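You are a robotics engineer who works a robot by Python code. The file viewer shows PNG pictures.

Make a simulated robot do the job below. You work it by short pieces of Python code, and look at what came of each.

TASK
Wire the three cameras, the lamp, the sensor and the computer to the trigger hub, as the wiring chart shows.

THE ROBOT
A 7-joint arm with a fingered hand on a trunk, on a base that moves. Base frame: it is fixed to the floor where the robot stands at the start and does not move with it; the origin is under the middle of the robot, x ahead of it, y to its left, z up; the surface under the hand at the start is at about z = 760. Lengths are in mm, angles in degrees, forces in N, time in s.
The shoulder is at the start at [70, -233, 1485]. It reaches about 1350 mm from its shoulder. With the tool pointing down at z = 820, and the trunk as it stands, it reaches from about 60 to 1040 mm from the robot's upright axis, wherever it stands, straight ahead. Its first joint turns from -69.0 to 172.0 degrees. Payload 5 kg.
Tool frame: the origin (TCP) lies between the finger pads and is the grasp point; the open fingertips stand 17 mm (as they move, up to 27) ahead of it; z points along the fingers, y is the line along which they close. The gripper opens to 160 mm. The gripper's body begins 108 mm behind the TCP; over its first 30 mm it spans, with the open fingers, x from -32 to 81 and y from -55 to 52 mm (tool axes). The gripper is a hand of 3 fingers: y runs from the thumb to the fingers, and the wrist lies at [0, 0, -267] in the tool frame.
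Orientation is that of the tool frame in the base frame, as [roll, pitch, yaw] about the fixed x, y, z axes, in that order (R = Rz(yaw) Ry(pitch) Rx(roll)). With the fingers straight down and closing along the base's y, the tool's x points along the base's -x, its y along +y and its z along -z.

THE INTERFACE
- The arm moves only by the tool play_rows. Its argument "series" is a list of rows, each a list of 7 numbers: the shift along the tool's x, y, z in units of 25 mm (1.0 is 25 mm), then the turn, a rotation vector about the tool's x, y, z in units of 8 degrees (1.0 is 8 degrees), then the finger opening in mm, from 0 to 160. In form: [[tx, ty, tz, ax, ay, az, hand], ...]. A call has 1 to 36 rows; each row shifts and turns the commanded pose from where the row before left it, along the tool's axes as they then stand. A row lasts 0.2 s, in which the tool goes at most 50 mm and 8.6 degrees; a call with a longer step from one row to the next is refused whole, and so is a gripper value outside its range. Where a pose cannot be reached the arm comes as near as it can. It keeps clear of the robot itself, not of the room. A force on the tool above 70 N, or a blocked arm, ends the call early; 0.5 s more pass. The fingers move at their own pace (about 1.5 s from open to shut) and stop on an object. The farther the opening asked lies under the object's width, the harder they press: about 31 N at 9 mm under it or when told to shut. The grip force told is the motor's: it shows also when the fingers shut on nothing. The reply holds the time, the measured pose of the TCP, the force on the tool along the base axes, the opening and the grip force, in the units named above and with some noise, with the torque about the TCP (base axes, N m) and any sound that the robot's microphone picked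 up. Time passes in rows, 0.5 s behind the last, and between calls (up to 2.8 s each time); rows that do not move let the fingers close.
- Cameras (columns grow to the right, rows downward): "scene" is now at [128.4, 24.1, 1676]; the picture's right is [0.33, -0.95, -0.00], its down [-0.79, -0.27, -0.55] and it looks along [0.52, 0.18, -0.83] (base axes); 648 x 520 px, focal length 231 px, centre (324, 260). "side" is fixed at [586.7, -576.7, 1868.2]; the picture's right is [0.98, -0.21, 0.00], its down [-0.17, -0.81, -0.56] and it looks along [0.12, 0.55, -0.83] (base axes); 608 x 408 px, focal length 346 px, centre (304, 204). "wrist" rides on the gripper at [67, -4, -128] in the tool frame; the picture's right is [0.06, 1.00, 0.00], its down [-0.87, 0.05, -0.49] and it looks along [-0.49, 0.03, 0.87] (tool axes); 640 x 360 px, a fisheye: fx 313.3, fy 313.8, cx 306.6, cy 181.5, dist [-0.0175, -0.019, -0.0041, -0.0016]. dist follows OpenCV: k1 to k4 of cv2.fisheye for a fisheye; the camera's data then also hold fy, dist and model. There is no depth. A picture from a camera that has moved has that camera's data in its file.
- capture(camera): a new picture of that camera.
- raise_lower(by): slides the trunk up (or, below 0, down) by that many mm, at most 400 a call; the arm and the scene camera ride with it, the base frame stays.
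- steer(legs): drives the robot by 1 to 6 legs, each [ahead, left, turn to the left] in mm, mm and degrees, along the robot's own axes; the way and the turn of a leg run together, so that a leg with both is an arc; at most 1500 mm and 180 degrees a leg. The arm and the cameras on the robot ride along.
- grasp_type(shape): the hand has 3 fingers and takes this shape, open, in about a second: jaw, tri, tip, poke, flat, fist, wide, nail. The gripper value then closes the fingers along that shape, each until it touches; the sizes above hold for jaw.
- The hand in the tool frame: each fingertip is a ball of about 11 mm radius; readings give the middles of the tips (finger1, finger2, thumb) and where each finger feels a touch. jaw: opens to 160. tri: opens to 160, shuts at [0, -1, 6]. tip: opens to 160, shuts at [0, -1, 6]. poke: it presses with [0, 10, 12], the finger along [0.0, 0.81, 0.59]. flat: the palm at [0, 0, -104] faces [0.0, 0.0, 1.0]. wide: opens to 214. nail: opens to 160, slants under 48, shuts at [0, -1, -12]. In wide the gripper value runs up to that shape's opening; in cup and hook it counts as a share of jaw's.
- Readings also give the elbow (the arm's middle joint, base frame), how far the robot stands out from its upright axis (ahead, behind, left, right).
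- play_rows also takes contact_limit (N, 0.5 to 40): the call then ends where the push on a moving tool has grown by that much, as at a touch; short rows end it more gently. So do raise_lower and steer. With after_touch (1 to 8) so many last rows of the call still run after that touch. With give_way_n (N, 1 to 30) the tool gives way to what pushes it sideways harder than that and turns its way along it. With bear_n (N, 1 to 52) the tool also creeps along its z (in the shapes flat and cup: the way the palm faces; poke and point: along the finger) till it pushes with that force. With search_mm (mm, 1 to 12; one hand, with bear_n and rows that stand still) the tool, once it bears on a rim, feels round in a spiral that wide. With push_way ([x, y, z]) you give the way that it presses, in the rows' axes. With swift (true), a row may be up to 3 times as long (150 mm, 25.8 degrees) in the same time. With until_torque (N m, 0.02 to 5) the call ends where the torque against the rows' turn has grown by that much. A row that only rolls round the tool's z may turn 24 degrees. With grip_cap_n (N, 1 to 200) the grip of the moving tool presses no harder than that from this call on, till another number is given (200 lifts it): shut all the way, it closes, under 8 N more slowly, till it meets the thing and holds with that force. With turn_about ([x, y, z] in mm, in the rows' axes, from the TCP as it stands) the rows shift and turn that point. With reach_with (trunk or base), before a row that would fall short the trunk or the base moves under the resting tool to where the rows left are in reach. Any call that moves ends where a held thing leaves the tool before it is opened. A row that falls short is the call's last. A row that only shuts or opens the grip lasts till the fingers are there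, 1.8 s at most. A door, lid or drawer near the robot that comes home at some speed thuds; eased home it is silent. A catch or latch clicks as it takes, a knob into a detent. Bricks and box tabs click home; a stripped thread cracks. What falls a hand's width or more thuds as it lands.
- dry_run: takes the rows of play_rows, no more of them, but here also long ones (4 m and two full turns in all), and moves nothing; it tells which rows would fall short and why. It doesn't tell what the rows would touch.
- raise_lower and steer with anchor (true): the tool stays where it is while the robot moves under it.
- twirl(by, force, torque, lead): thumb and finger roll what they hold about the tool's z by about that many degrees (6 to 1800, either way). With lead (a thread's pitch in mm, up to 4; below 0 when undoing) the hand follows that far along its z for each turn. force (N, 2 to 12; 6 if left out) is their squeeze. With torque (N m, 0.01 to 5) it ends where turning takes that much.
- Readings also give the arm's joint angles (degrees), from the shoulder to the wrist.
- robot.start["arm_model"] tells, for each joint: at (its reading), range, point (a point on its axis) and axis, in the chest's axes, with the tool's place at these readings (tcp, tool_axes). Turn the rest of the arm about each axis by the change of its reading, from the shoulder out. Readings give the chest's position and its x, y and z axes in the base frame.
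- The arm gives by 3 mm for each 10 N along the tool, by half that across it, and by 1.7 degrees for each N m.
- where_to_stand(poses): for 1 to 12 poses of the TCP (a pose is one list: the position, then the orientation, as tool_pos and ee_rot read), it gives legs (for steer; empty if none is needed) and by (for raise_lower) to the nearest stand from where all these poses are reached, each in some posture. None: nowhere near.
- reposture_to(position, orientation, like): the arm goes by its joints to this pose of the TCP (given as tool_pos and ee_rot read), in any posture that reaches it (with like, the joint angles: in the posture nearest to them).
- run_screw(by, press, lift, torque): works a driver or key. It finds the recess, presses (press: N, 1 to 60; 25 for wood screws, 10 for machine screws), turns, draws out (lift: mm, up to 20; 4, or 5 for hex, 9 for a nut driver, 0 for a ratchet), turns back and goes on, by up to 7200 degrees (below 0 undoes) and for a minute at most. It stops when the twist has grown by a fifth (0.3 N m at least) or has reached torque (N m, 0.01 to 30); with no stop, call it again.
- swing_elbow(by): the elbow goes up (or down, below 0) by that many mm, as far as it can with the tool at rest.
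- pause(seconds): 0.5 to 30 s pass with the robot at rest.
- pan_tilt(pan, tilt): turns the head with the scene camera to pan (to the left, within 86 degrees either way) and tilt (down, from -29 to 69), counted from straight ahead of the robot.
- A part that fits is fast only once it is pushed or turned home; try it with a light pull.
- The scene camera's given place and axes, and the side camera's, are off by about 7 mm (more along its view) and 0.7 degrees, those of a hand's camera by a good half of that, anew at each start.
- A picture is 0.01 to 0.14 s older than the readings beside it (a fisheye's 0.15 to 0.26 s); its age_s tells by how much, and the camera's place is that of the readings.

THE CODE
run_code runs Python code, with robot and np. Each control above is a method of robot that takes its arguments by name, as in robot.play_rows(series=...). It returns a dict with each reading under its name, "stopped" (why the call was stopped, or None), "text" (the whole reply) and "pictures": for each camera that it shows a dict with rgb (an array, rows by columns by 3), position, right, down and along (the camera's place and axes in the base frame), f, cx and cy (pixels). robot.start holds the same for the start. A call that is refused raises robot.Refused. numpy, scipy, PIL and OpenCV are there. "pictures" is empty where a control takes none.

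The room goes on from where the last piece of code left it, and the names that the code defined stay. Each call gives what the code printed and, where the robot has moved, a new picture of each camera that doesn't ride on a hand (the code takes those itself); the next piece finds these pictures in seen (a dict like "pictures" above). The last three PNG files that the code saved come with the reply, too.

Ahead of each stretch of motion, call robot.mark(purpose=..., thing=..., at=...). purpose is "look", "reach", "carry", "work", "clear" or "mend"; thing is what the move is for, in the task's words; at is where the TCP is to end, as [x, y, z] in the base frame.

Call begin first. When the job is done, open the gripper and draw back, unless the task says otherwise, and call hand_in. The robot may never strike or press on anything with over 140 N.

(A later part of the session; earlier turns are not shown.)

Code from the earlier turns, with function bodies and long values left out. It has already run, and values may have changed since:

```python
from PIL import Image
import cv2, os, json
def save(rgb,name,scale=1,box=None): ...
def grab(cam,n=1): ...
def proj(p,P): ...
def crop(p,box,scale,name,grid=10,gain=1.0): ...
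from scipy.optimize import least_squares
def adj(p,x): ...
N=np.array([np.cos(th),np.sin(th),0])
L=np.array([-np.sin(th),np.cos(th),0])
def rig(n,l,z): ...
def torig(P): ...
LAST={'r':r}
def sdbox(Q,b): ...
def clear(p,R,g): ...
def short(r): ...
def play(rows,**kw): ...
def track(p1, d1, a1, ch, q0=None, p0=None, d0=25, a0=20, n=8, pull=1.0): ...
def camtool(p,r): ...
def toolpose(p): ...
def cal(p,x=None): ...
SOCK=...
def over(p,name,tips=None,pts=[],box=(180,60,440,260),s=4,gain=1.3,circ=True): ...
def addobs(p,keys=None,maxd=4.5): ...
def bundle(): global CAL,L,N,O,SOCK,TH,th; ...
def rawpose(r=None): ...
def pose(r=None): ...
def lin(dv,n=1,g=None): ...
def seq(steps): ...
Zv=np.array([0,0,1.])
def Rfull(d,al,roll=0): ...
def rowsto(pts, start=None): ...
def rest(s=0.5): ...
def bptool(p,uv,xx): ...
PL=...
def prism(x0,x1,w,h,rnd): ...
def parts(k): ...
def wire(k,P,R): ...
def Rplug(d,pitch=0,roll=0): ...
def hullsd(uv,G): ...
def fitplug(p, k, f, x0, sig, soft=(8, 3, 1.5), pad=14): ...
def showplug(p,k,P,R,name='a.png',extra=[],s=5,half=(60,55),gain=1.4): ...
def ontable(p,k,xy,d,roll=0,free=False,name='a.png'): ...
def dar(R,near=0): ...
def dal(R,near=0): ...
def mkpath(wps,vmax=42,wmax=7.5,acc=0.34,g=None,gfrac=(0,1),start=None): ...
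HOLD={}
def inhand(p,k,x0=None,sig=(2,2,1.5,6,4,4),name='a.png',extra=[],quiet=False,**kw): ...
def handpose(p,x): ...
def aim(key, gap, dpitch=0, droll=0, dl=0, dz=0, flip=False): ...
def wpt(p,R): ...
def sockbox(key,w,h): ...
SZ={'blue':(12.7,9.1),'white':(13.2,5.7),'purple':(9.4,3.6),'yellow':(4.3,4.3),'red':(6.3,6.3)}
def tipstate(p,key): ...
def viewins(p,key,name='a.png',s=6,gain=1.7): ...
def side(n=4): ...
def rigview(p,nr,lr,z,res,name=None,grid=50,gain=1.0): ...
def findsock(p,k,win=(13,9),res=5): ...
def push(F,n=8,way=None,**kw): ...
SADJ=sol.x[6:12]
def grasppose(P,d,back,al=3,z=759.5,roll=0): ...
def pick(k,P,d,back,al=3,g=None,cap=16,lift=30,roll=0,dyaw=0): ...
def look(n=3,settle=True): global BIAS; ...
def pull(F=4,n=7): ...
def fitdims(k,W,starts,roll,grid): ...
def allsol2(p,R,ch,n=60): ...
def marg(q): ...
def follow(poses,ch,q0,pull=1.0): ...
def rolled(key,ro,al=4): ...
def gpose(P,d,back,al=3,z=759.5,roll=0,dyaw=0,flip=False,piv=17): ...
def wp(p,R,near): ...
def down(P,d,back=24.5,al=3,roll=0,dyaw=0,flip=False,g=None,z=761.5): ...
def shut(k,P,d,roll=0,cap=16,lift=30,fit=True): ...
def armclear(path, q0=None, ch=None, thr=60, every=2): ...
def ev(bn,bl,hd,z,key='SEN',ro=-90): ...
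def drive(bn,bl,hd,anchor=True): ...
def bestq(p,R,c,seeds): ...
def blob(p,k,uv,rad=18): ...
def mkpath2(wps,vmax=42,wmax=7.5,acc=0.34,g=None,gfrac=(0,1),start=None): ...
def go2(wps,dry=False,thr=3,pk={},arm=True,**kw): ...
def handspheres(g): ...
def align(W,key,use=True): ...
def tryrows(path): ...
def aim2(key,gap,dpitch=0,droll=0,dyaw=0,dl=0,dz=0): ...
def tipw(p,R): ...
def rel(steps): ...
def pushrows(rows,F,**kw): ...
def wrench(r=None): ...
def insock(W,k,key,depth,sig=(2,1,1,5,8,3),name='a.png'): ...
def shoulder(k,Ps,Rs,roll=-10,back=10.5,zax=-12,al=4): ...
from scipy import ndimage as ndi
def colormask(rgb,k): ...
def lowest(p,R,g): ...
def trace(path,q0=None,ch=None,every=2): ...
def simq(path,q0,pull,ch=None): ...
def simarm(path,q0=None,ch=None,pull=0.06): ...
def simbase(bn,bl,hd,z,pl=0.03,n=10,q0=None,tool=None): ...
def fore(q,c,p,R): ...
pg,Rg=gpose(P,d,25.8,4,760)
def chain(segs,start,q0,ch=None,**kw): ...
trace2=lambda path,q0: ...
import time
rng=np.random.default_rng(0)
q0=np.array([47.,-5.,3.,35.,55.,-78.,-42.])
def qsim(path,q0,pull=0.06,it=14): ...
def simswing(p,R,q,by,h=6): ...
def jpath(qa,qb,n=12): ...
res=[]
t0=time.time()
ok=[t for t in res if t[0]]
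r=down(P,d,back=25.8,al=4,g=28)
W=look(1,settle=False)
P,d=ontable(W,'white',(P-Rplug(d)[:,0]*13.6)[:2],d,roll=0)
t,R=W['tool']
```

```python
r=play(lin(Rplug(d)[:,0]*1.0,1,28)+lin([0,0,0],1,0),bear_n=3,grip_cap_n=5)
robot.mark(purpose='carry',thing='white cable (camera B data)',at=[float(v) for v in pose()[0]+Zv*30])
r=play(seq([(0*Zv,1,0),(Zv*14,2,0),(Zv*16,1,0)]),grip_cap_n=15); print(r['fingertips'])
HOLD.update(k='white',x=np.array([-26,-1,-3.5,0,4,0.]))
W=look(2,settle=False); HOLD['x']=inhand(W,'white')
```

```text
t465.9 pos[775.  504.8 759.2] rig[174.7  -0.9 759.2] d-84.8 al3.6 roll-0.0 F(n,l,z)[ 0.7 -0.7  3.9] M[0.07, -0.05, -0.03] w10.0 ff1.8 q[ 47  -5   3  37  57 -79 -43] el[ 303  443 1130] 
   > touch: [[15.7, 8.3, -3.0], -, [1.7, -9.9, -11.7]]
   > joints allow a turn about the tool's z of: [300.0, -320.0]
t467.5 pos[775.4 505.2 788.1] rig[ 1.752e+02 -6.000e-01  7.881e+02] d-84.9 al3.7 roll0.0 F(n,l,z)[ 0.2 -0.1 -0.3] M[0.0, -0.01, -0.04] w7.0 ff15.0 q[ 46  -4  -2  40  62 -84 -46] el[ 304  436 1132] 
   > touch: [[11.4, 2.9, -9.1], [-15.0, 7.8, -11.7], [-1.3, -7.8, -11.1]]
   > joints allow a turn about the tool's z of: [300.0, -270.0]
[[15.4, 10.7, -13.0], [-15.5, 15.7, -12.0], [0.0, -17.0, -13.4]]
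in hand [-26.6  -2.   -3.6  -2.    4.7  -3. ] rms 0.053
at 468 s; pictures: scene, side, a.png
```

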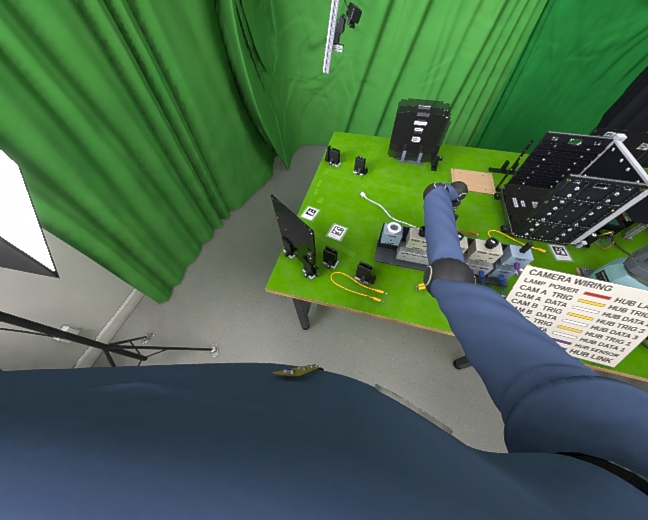

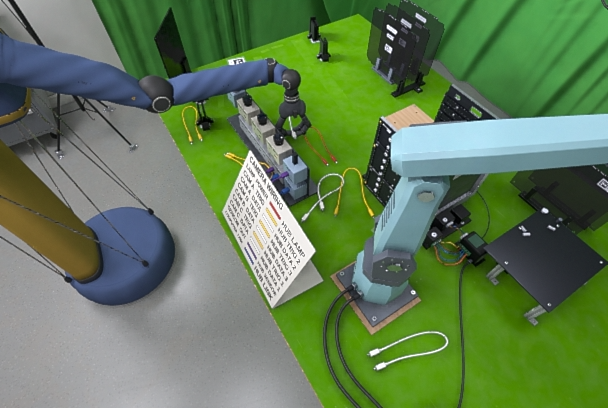

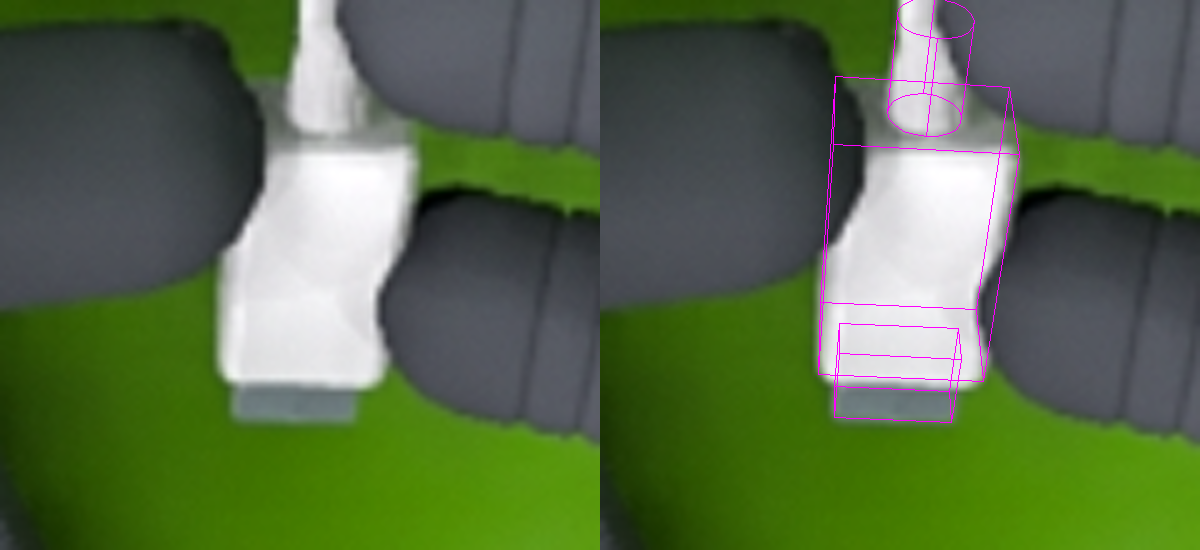

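```python
def safe(wps,amin=25,**kw):
    k={a:b for a,b in kw.items() if a in('vmax','wmax','acc','g','gfrac')}; path=mkpath2(wps,**k); o=simarm(path); print('arm',o)
    if o[1]<amin or o[2]>2: print('NOT RUN'); return None
    return go2(wps,**kw)
A=[(rig(215,40,840),-72,8,0),(rig(310,190,925),30,50,-12)]
robot.mark(purpose='carry',thing='white cable (camera B data)',at=[float(v) for v in aim2('hD3',14)[0]])
r=safe(A,vmax=40,acc=0.3)
if r:
    print(simswing(*pose(),np.array(r['joint angles']),290))
    r=robot.swing_elbow(by=280); LAST['r']=r; short(r); print(torig(np.array(r['elbow'])).round())
    W=look(1,settle=False); x=inhand(W,'white')
```

```text
arm ('lens', 58, 0.0, array([ 34.,   5., -27.,  71.,   1., -52., -82.]), array([-388.,   27., 1040.]))
t472.8 pos[835.9 731.7 926.3] rig[309.6 191.5 926.3] d30.2 al49.9 roll-12.0 F(n,l,z)[-0.8 -0.1  0.5] M[-0.01, -0.01, -0.02] w6.9 ff15.5 q[ 32   1 -22  72   5 -52 -91] el[ 215  369 1033] 
   > touch: [[12.3, 3.4, -8.5], [-15.0, 6.8, -12.2], [-0.7, -8.1, -11.2]]
   > joints allow a turn about the tool's z of: [50.0, -220.0]
(array([  73.80991434,   21.41448576, -103.18852023,   69.66956496,
        -21.807226  ,  -38.4735325 ,    9.53543915]), array([-227.61504322, -125.67673995, 1329.54506062]), np.float64(4.050700229216773))
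t476.1 pos[836.9 729.9 925.6] rig[310.  189.5 925.6] d30.3 al50.1 roll-12.0 F(n,l,z)[-0.2 -0.3 -0.1] M[0.02, 0.0, -0.02] w6.7 ff15.0 q[  72   22 -100   71  -21  -40    6] el[ 433  242 1321] 
   > touch: [[9.9, 3.0, -9.5], [-15.2, 7.5, -11.7], [-2.3, -8.4, -11.3]]
[-237. -130. 1321.]
in hand [-24.6  -1.2 -10.7  -9.7  -3.6  -4.4] rms 0.184
at 476 s; pictures: scene, side, a.png
```

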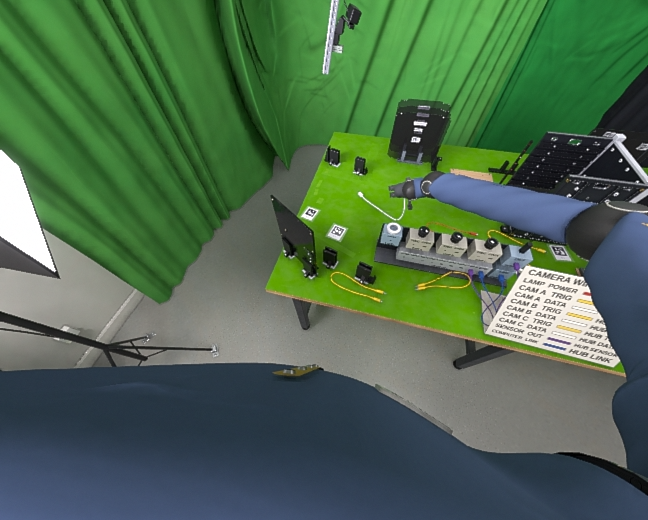

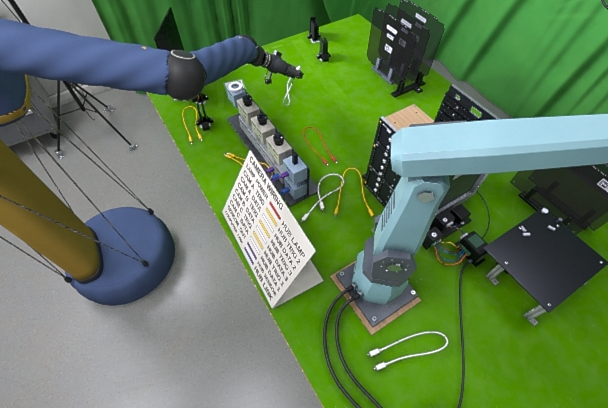

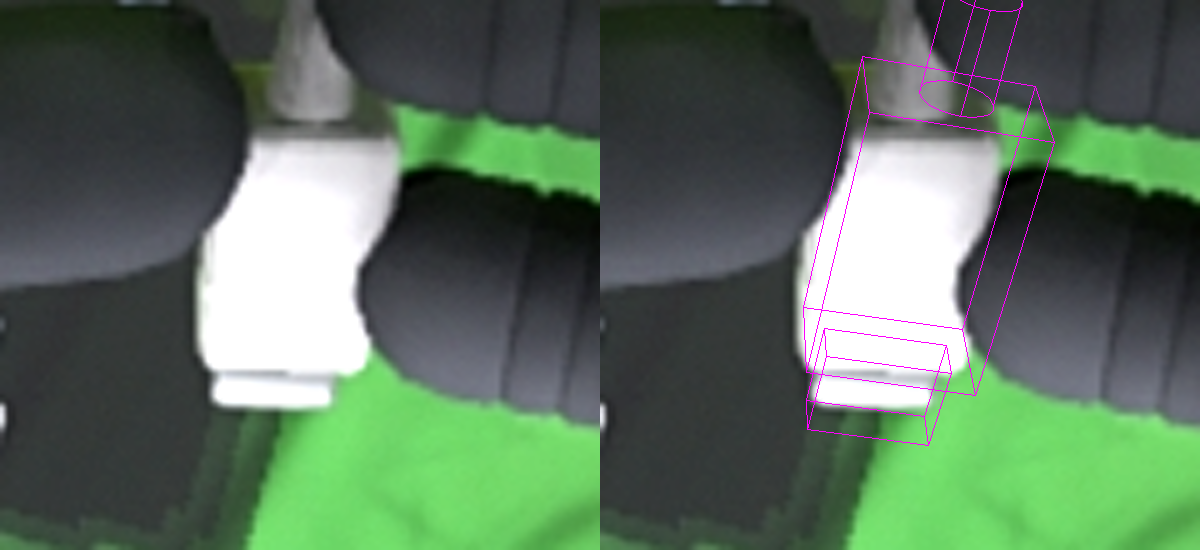

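```python
A=[(rig(345,280,1180),38,42,-4),(rig(320,285,1330),44,38,0),(rig(190,240,1455),48,37,0),(rig(60,226,1462),50,37,0),(rig(-22,222,1455),53,36,0)]
r=safe(A,vmax=30,acc=0.13)
S=side(1); C=adj(grab('scene',1),SADJ); crop(S,(150,0,330,200),5,'b.png',grid=20); crop(C,(300,150,520,330),5,'c.png',grid=20)
```

```text
arm ('lens', 89, 0.0, array([115.,  41., -89., 118., -70.,   1.,  45.]), array([-344., -289., 1682.]))
t484.2 pos[ 513.   652.5 1454.7] rig[ -20.9  227.7 1454.7] d52.4 al35.9 roll-0.1 F(n,l,z)[-1.1 -0.8  0.1] M[0.01, 0.01, -0.04] w5.7 ff10.7 q[114  40 -86 118 -72   0  46] el[ 390   70 1676] 
   > touch: [[11.1, 3.4, -8.9], [-15.1, 7.4, -11.5], [-1.3, -7.0, -10.6]]
   > joints allow a turn about the tool's z of: [130.0, -220.0]
at 486 s; pictures: scene, side, b.png, c.png
```

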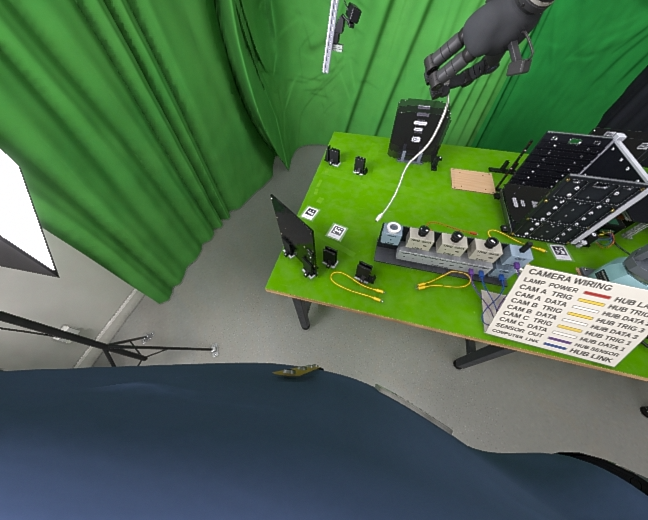

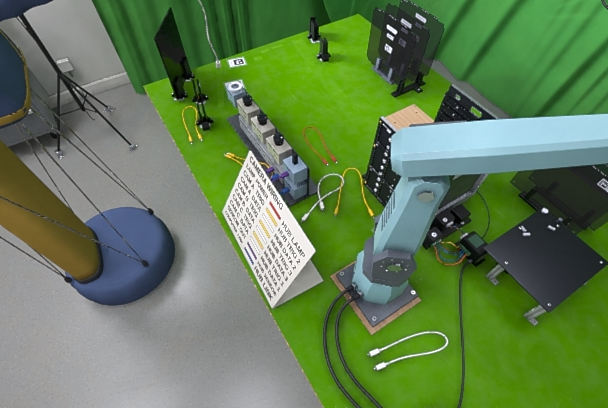

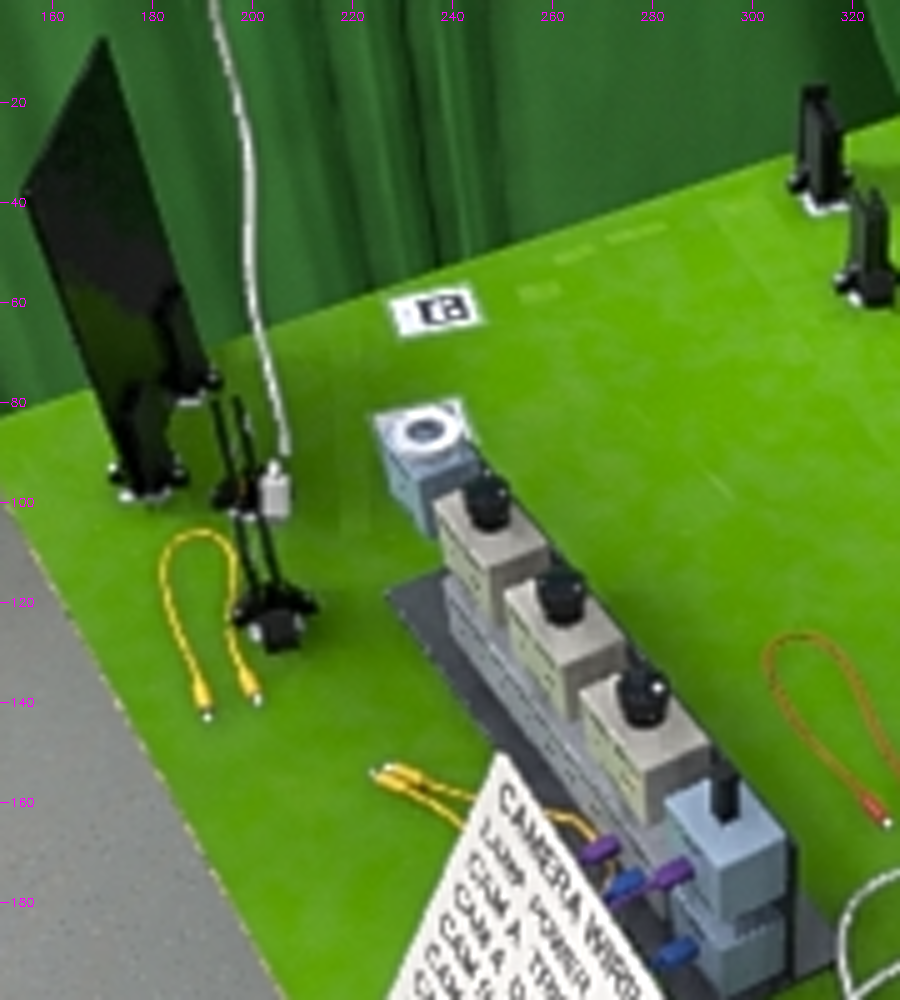

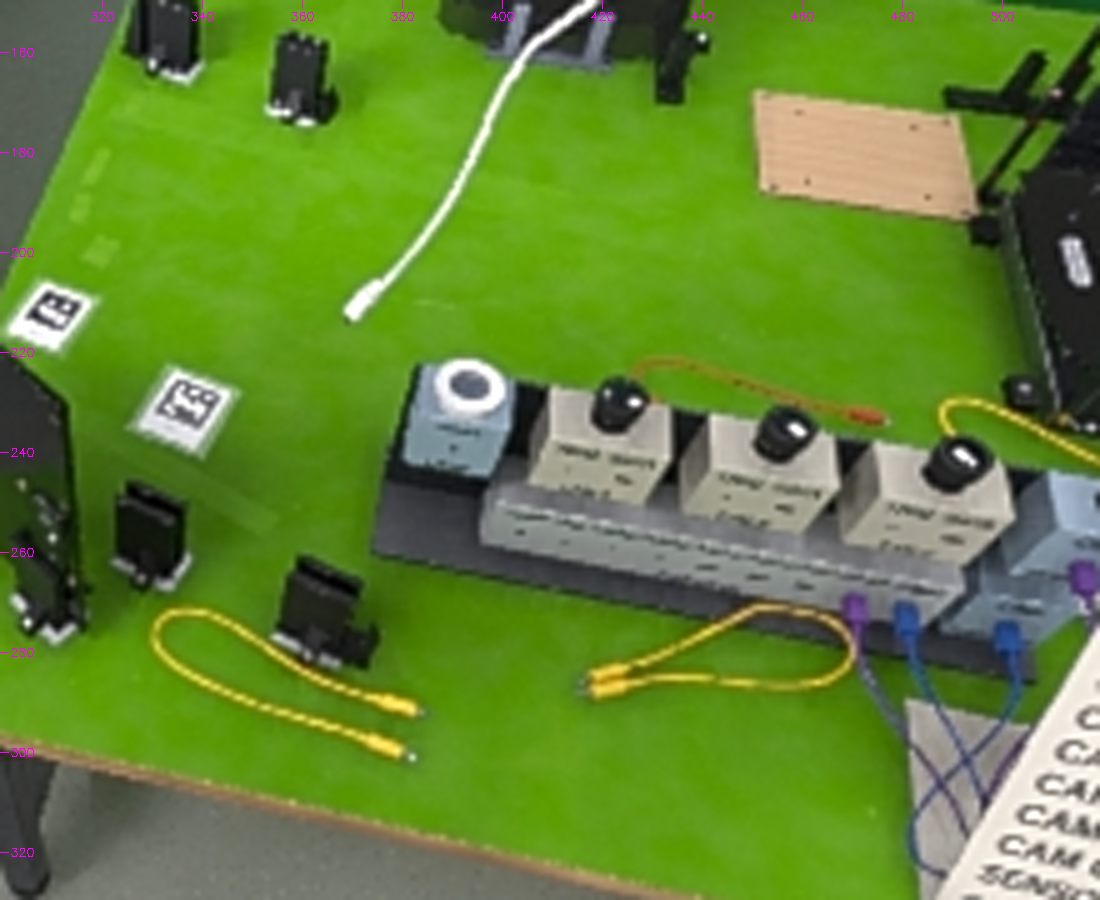

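```python
W=look(1,settle=False); showplug(W,'white',*handpose(W,HOLD['x']),'a.png')
ims=[]
for i in range(6):
    S=side(1); ims.append(cv2.resize(S['rgb'][20:140,170:260].astype(np.uint8),None,fx=2.2,fy=2.2,interpolation=cv2.INTER_CUBIC))
Image.fromarray(np.hstack(ims)).save('b.png'); print(proj(S,rig(-55,200,1015))); r=rest(); print(r['fingertips'])
```

```text
[214.47766866  81.81358691]
t494.9 pos[ 512.4  653.  1455.5] rig[ -21.2  228.3 1455.5] d52.4 al35.9 roll-0.1 F(n,l,z)[-0.2  0.1 -0.5] M[-0.02, -0.05, 0.0] w5.6 ff10.5 q[114  40 -86 118 -72   0  46] el[ 390   70 1676] 
   > mean force: [0.37, -0.09, -0.07]
   > touch: [[10.8, 3.6, -8.9], [-15.5, 7.2, -12.1], [-1.7, -8.1, -10.4]]
[[15.4, 10.7, -13.0], [-15.0, 15.6, -10.2], [0.0, -17.0, -13.4]]
at 495 s; pictures: scene, side, a.png, b.png
```

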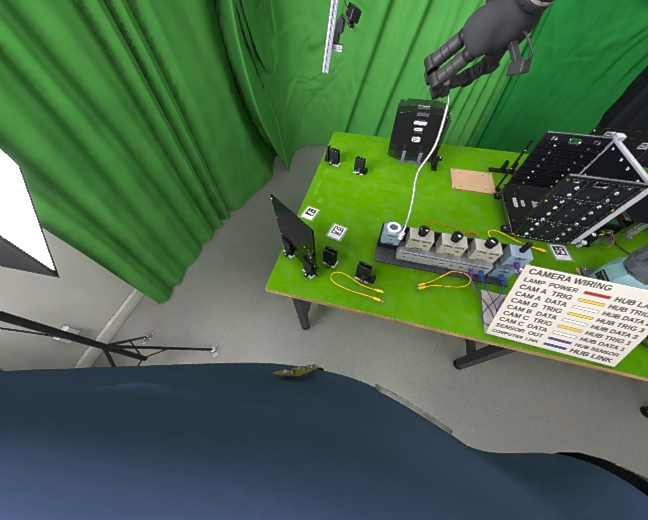

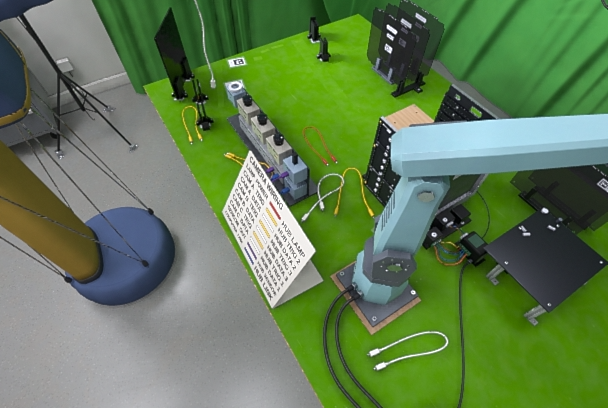

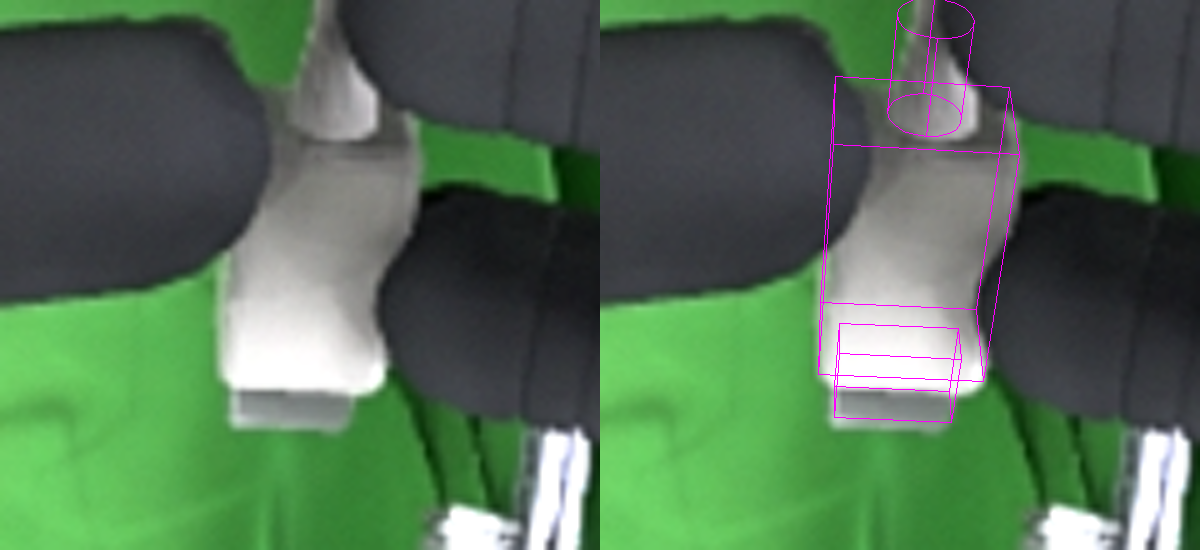

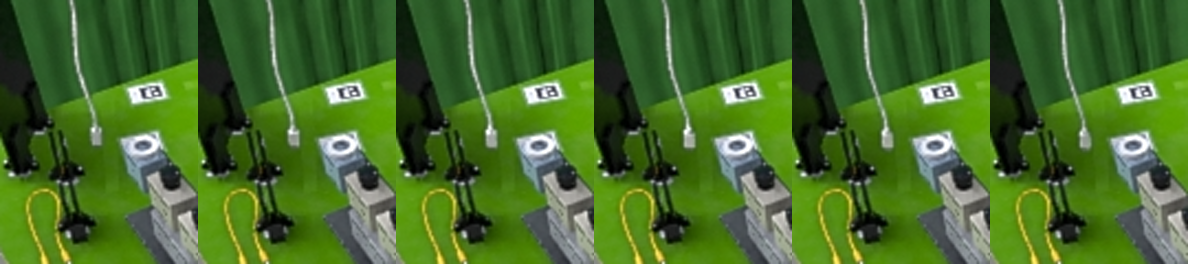

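```python
HOLD['x']=np.array([-27.2,-2.0,-3.4,-2.5,4.7,-3.])
pa,Ra=aim2('hD3',13)
B=[(rig(-55,185,1330),62,33,0),(rig(-68,172,1225),64,28,0),(rig(-135,90,1110),55,20,0),(rig(-185,0,985),38,12,0),(rig(-165,-72,885),26,7,1),(rig(-95,-95,825),23,5,2),(pa,Ra)]
r=safe(B,vmax=30,acc=0.14)
W=look(2); save(np.clip(W['rgb']*1.2,0,255),'b.png',2); x=inhand(W,'white')
C=adj(grab('scene',2),SADJ); S=side(2); rigview(S,(-300,20),(-250,330),762,2,'c.png');
```

```text
arm ('chart', 51, 0.0, array([  71.,   49., -102.,   88.,  -58.,  -12.,   30.]), array([-383., -347., 1352.]))
near: {'rig': (24, 34)}
t506.2 pos[599.8 334.5 805.4] rig[ -48.2 -100.9  805.4] d23.2 al4.7 roll2.4 F(n,l,z)[-0.4  0.1 -0.6] M[-0.01, 0.01, -0.03] w4.6 ff10.2 q[  76   49 -109   90  -55  -10   32] el[ 378    1 1380] 
   > touch: [[10.5, 3.7, -7.7], [-15.1, 6.9, -10.3], [-1.8, -7.7, -10.7]]
   > joints allow a turn about the tool's z of: [150.0, -220.0]
in hand [-27.1  -3.1 -14.9  -5.2  -3.6 -16.9] rms 0.239
at 507 s; pictures: scene, side, b.png, a.png, c.png
```

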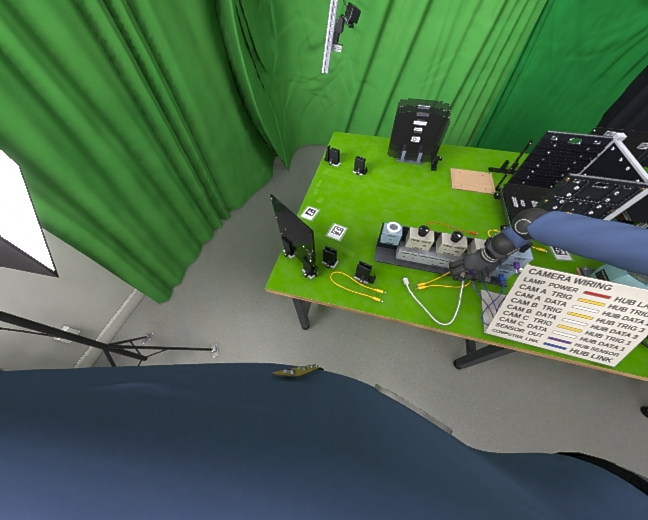

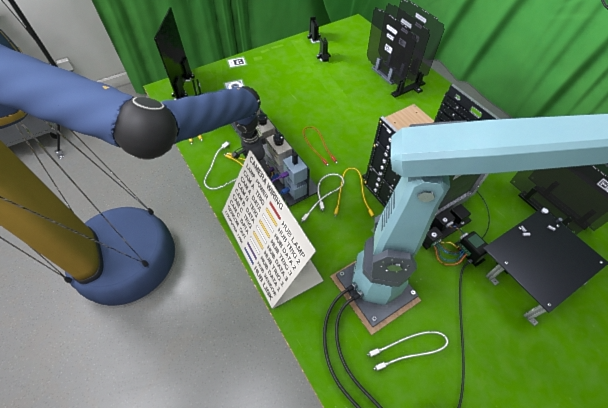

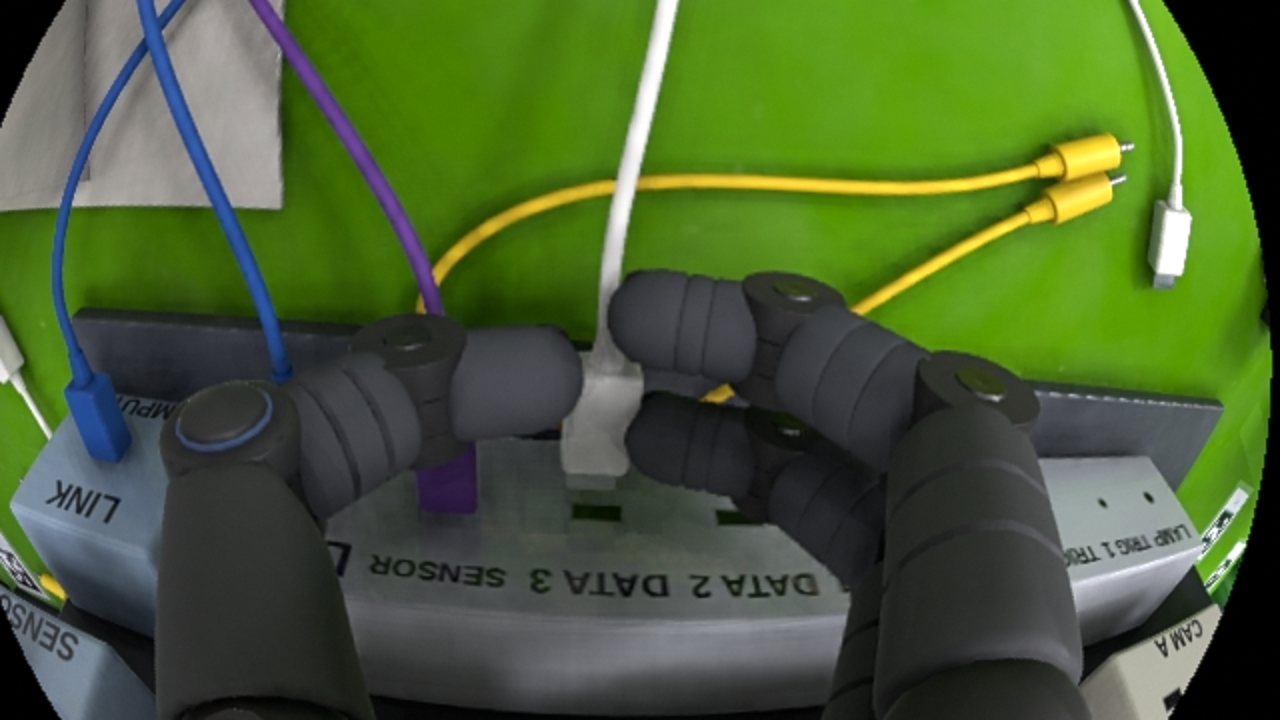

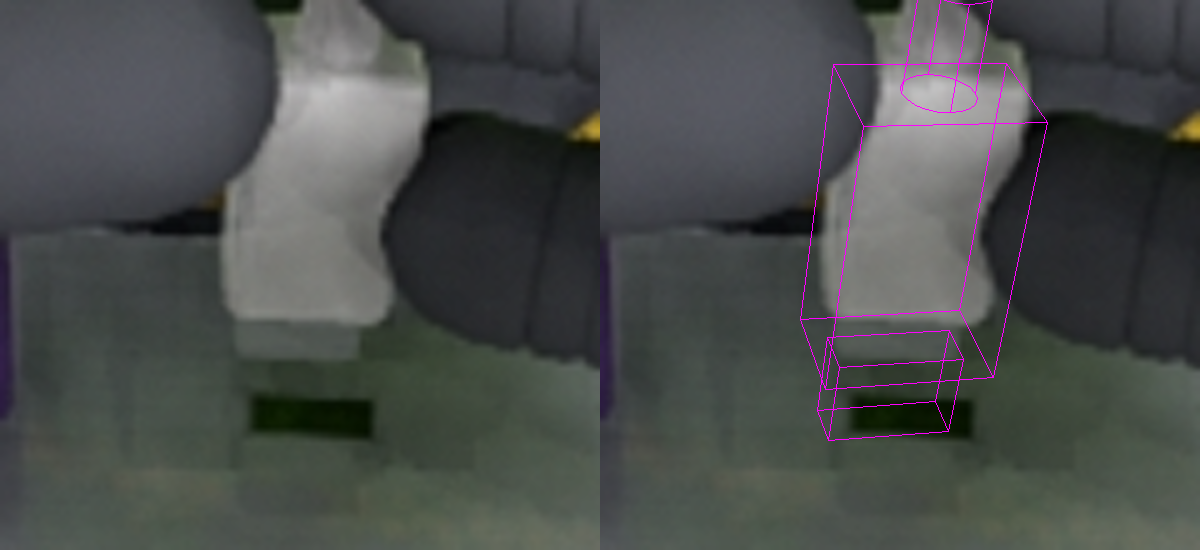

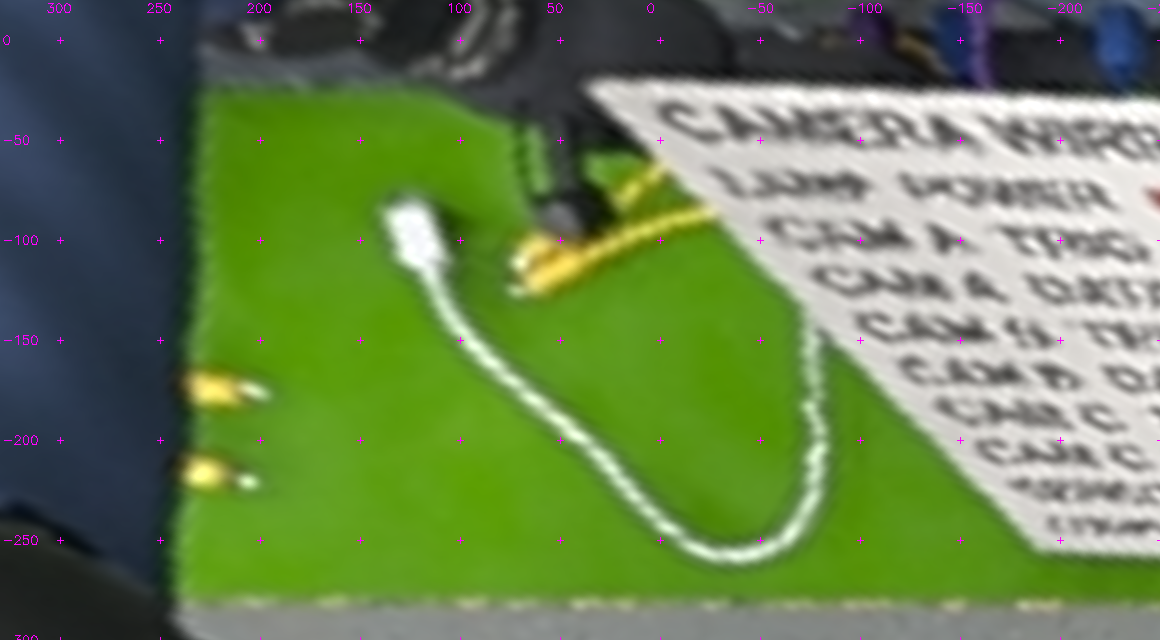

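```python
def edgepts(k,P,R,camp):
    m=PL[k]; w,h,Ln,tw,th,tl=m['w']/2,m['h']/2,m['L'],m['tw']/2,m['th']/2,m['tl']; c=R.T@(camp-P); E=[]
    def box(x0,x1,w,h,rear,nm,mg):
        faces={'+y':c[1]>w,'-y':c[1]<-w,'+z':c[2]>h,'-z':c[2]<-h,'+x':c[0]>x1,'-x':c[0]<x0}
        for sy in(1,-1):
            for sz in(1,-1):
                a,b=faces['+y' if sy>0 else '-y'],faces['+z' if sz>0 else '-z']
                if a!=b: E.append((np.array([x0+mg,sy*w,sz*h]),np.array([x1-mg,sy*w,sz*h]),nm+'side'))
        for x,fx in((x1,'+x'),(x0,'-x')):
            if fx=='-x' and not rear: continue
            for sz in(1,-1):
                if faces['+z' if sz>0 else '-z'] or faces[fx]: E.append((np.array([x,-w+mg,sz*h]),np.array([x,w-mg,sz*h]),nm+fx))
            for sy in(1,-1):
                if faces['+y' if sy>0 else '-y'] or faces[fx]: E.append((np.array([x,sy*w,-h+mg]),np.array([x,sy*w,h-mg]),nm+fx))
    box(-Ln,0,w,h,True,'b',1.8); box(0,tl,tw,th,False,'t',0.8)
    out=[]
    for a,b,nm in E:
        n=max(2,int(np.linalg.norm(b-a)/0.8))
        for s in np.linspace(0,1,n): out.append((a+(b-a)*s,(b-a)/np.linalg.norm(b-a),nm))
    return out
def fingmask(p,pad=2.5):
    q=cal(p); t,R=q['tool']; G=np.stack(np.meshgrid(np.arange(640),np.arange(360)),-1); M=np.zeros((360,640),bool)
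    for f in p['tips']:
        for sh in(0,8,16,24):
            Pf=t+R@(np.array(f)+[0,np.sign(f[1])*sh,-0.3*sh]); u=proj(q,Pf); M|=np.hypot(*(G-u).transpose(2,0,1))<313*np.arcsin(11/np.linalg.norm(Pf-q['position']))+pad
    return M
def edgefit(p,k,f,x0,sig,name='a.png',extra=[],gain=1.7,cut=None):
    q=cal(p); g=cv2.GaussianBlur(p['rgb'].astype(np.float32),(0,0),0.6); x=np.array(x0,float); x0=x.copy(); sig=np.array(sig,float); FM=fingmask(p)
    for rng_ in(4,3,2,1.5):
        P,R=f(x); pts=edgepts(k,P,R,q['position']); X=np.array([a for a,_,_ in pts]); T=np.array([b for _,b,_ in pts]); nm=np.array([c for *_,c in pts])
        u=proj(q,X@R.T+P); tv=proj(q,(X+T*0.5)@R.T+P)-u; tv/=np.linalg.norm(tv,axis=1)[:,None]; nv=np.c_[-tv[:,1],tv[:,0]]
        b,rl,tp=[hullsd(proj(q,U@R.T+P),u) for U in parts(k)]
        ok=~FM[np.clip(u[:,1].round().astype(int),0,359),np.clip(u[:,0].round().astype(int),0,639)]&(rl>2.5)&~(np.char.startswith(nm,'t')&(b<2))
        if cut is not None: ok&=X[:,0]<cut
        s=np.arange(-rng_-0.5,rng_+0.51,0.25); Uq=u[:,None]+nv[:,None]*s[None,:,None]
        I=np.stack([ndi.map_coordinates(g[...,c],[Uq[...,1],Uq[...,0]],order=3,mode='nearest') for c in range(3)],-1)
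        D=np.linalg.norm(I[:,4:]-I[:,:-4],axis=2); ss=s[2:-2]; i=(D*np.exp(-0.5*(ss/(rng_*0.9))**2)).argmax(1); 
        for _ in range(6):
            j=np.arange(len(i)); i=np.where((i<len(ss)-1)&(D[j,np.minimum(i+1,len(ss)-1)]>D[j,i]),i+1,np.where((i>0)&(D[j,np.maximum(i-1,0)]>D[j,i]),i-1,i))
        ok&=(i>0)&(i<len(ss)-1)&(D[j,i]>4); tgt=u+nv*ss[i][:,None]; wt=np.clip(D[j,i]/15,0.3,1)
        def res(y):
            P,R=f(y); return np.r_[(((proj(q,X@R.T+P)-tgt)*nv).sum(1)*wt)[ok],(y-x0)/sig*1.0]
        so=least_squares(res,x,loss='soft_l1',f_scale=0.5,diff_step=None,jac=lambda y:np.array([(res(y+e*0.05)-res(y-e*0.05))/0.1 for e in np.eye(len(y))]).T); x=so.x
    if name:
        P,R=f(x); c=proj(q,P-R[:,0]*8); box=(int(c[0])-45,int(c[1])-48,int(c[0])+45,int(c[1])+48); sc=6
        a=over(p,None,None,[],box,sc,gain); b=over(p,None,None,wire(k,P,R)+extra,box,sc,gain)
        for t_ in tgt[ok]: cv2.circle(b,(int((t_[0]-box[0]+.5)*sc),int((t_[1]-box[1]+.5)*sc)),2,(255,255,0),-1)
        Image.fromarray(np.hstack([a,b])).save(name)
    return x,np.sqrt(np.mean(so.fun**2)),int(ok.sum())
def inhand2(p,key=None,x0=None,sig=(2,2,0.7,6,3,6),**kw):
    k=HOLD['k']; x,e,n=edgefit(p,k,lambda x:handpose(p,x),HOLD['x'] if x0 is None else x0,sig,extra=[sockbox(key,*SZ[k])] if key else [],**kw); print('in hand',x.round(1),'rms',round(e,2),n); return x
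x=inhand2(W,'hD3'); print(findsock(W,'hD3'))
```

```text
in hand [-27.1  -2.5  -4.5  -3.2   2.2  -7.7] rms 0.59 65
(array([298.22633462, 255.66929408]), (-0.59, 0.85), (13.6, 6.4))
at 507 s; pictures: a.png
```

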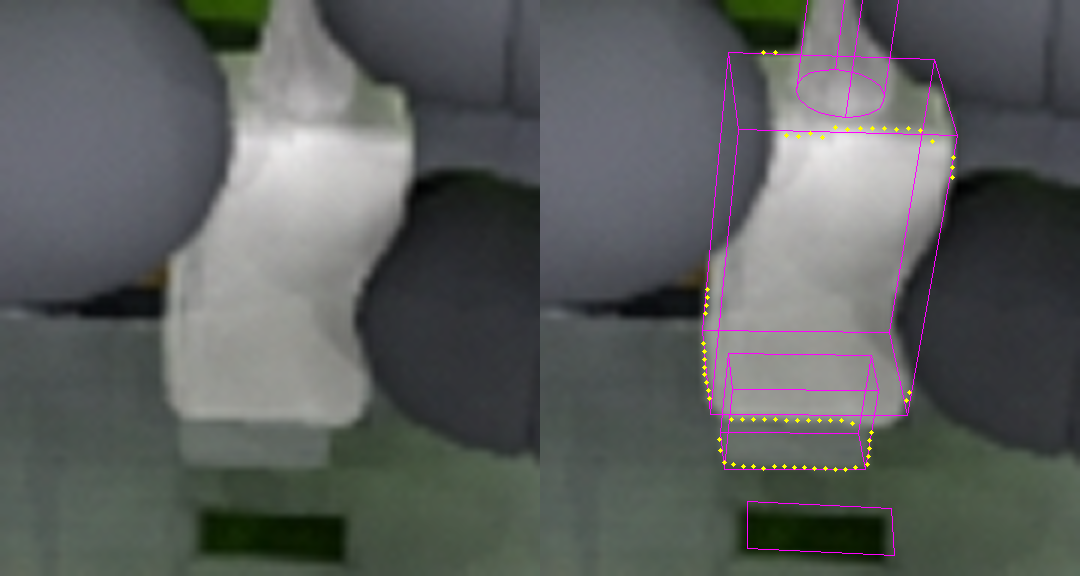

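```python
HOLD['x']=x
def nbclear(p,R,nkey,nk,g=None):
    g=LAST['r']['width'] if g is None else g; tp=np.array(LAST['r']['fingertips']); th=tp[2]; J=np.array([0,th[1]-20.5,-20.5]); K=np.array([0,th[1]-38,-42])
    S_=np.array([[*(th+(J-th)*k),11+1.5*k] for k in np.linspace(0,1,6)]+[[*(J+(K-J)*k),12.5] for k in np.linspace(0.2,1,5)]); Q=torig(p+S_[:,:3]@R.T); l,z=SOCK[nkey]; z+=0.7; m=PL[nk]
    body=(sdbox(Q,(-m['L']+1,1,l-m['w']/2,l+m['w']/2,z-m['h']/2,z+m['h']/2))-S_[:,3]).min()
    C_=np.array([[n,l,z] for n in np.linspace(-m['L']+1,-m['L']-9,6)]); rel_=(np.linalg.norm(Q[:,None]-C_[None],axis=2)-S_[:,3:]-np.linspace(3.8,2.8,6)).min()
    return round(float(body),1),round(float(rel_),1)
for dp,dy,dr in((0,0,0),(0,0,-3),(-3,0,-2),(-3,-4,-2),(-3,-8,-2),(-3,-8,0),(-5,-8,-2),(-5,-8,0),(-3,-11,-1)):
    o=[]
    for gap in(0,-3,-5):
        p_,R_=aim2('hD3',gap,dp,dr,dy,-0.6,0.8); o.append((nbclear(p_,R_,'hSEN','purple'),round(float(clear(p_,R_,10)['rig']),1)))
    print(dp,dy,dr,np.round(dar(R_),1),o)
```

```text
0 0 0 [23.3  2.6  7.5] [((-1.7, -5.1), 6.0), ((-4.3, -5.5), 3.0), ((-6.0, -5.7), 1.0)]
0 0 -3 [23.2  2.5  4.5] [((-0.8, -3.1), 6.0), ((-3.3, -3.4), 3.0), ((-4.7, -3.6), 1.0)]
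-3 0 -2 [23.  -0.5  5.7] [((-0.6, -2.1), -0.7), ((-2.9, -2.4), -3.7), ((-4.1, -2.6), -5.7)]
-3 -4 -2 [19.  -0.5  5.7] [((1.3, -1.3), 0.9), ((-1.2, -1.6), -2.1), ((-2.7, -1.8), -4.1)]
-3 -8 -2 [15.  -0.5  5.7] [((3.5, 0.1), -0.2), ((0.9, -0.4), -3.2), ((-0.6, -0.6), -5.2)]
-3 -8 0 [14.9 -0.4  7.7] [((3.0, -1.1), 0.2), ((0.4, -1.7), -2.8), ((-1.3, -1.9), -4.8)]
-5 -8 -2 [14.8 -2.5  5.8] [((3.6, 1.0), -4.6), ((1.2, 0.6), -7.6), ((-0.2, 0.4), -9.6)]
-5 -8 0 [14.6 -2.4  7.8] [((3.1, -0.3), -4.0), ((0.6, -0.7), -7.0), ((-1.0, -0.9), -8.9)]
-3 -11 -1 [11.9 -0.4  6.7] [((4.8, 1.0), -1.7), ((2.2, 0.2), -4.7), ((0.5, 0.0), -6.7)]
at 507 s; pictures: none, as the robot has not moved
```

```python
pa,Ra=aim2('hD3',4,-0.5,-2.5,-7,-0.6,0.9)
robot.mark(purpose='work',thing='white plug into hub DATA 3',at=[float(v) for v in aim2('hD3',-9)[0]])
r=play(rowsto([(pa,Ra,None,3)]),contact_limit=5)
W=look(2); wrench(); HOLD['x']=inhand2(W,'hD3'); align(W,'hD3'); print(LAST['r']['fingertips'],LAST['r'].get('touch'))
```

```text
t509.1 pos[604.8 341.7 806. ] rig[-41.  -95.8 806. ] d15.9 al2.0 roll5.5 F(n,l,z)[-0.3  1.4  0.5] M[0.0, 0.01, -0.01] w4.6 ff10.9 q[  75   48 -107   87  -56   -6   38] el[ 380    8 1374] 
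   > touch: [[10.2, 3.1, -8.1], [-14.8, 7.3, -11.1], [-1.5, -7.9, -9.7]]
   > joints allow a turn about the tool's z of: [140.0, -220.0]
F nlz [0.1 0.6 0.1] M nlz [-0.01  0.01  0.  ]
in hand [-27.   -2.4  -4.6  -3.    2.4  -8.3] rms 0.51 60
tip n -3.3 dl -1.5 dz 0.5  yaw/pitch/roll [-7.1  0.6 -2.8]
sock [-0.5   1.37] err [-0.96 -0.84]
[[14.5, 8.7, -10.3], [-15.0, 15.6, -10.2], [0.0, -17.0, -13.4]] [[10.4, 2.5, -7.4], [-14.4, 7.2, -10.8], [-2.0, -7.6, -9.9]]
at 510 s; pictures: scene, side, a.png
```

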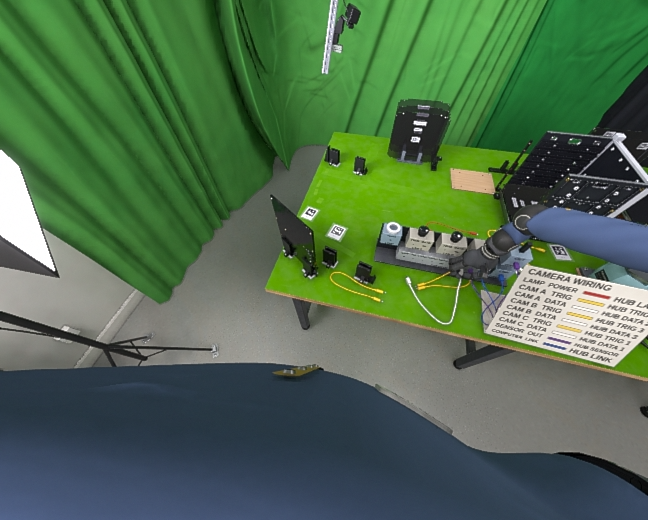

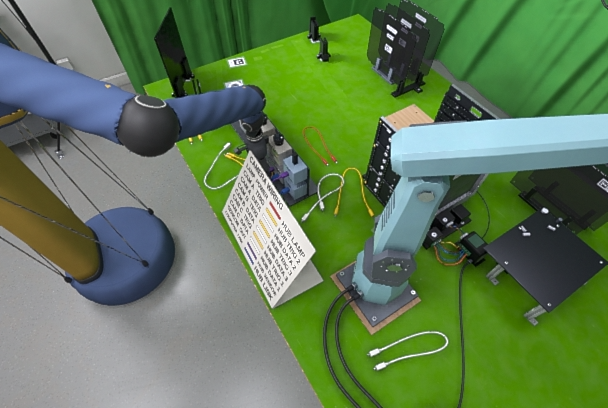

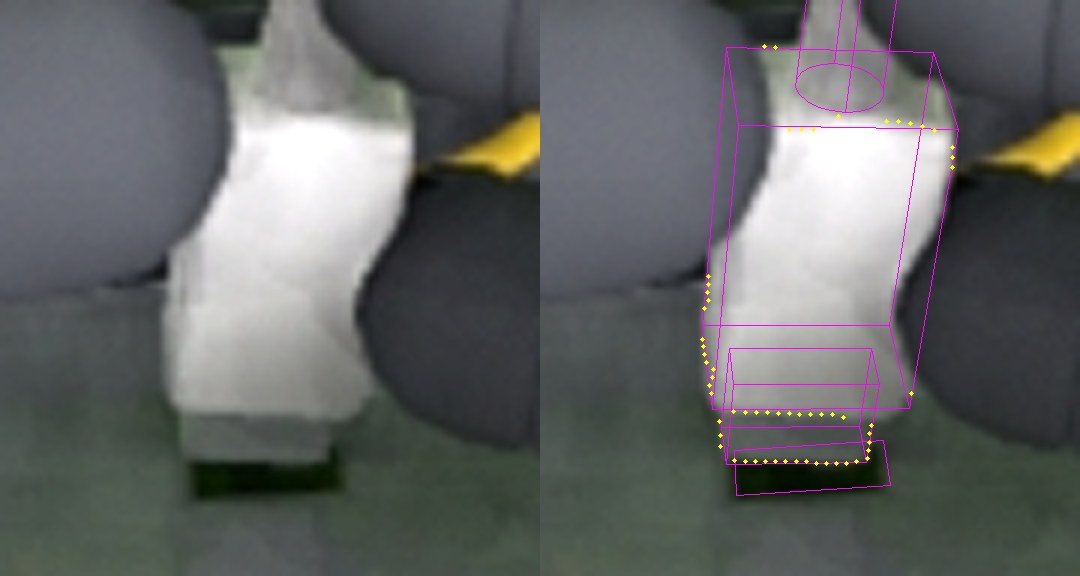

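```python
r=play(seq([(N*2+L*1.0,1,None),(N*6.5,4,None)]),contact_limit=3.5)
W=look(2); wrench(); x=inhand2(W,'hD3'); tipstate(W,'hD3'); print(LAST['r']['fingertips'],LAST['r'].get('touch'))
```

```text
t511.6 pos[612.  346.1 805.6] rig[-32.8 -94.  805.6] d16.0 al2.0 roll5.6 F(n,l,z)[-1.9  0.1 -0.6] M[-0.05, -0.01, -0.07] w4.7 ff14.9 q[  75   47 -107   86  -56   -5   38] el[ 380   10 1375] STOP:stopped in row 5: the force on the tool changed by as much as was asked; the commanded pose now lies on the row's line, as far along as the tool got
   > touch: [[10.9, 3.3, -8.0], [-14.9, 7.6, -11.5], [-2.2, -8.5, -9.3]]
   > joints allow a turn about the tool's z of: [140.0, -220.0]
   > stopped in row 5: the force on the tool changed by as much as was asked; the commanded pose now lies on the row's line, as far along as the tool got
F nlz [-0.6  0.   0.2] M nlz [-0.03  0.02 -0.05]
in hand [-26.7  -2.3  -4.5  -2.3   2.2  -6.3] rms 0.36 65
tip n -0.3 dl -0.5 dz 1.8  yaw/pitch/roll [-7.2  0.6 -2.9]
[[15.3, 9.1, -12.2], [-15.0, 15.6, -10.2], [0.0, -17.0, -13.4]] [[10.3, 3.0, -7.6], [-14.9, 7.3, -10.5], [-1.4, -8.4, -9.1]]
at 512 s; pictures: scene, side, a.png
```

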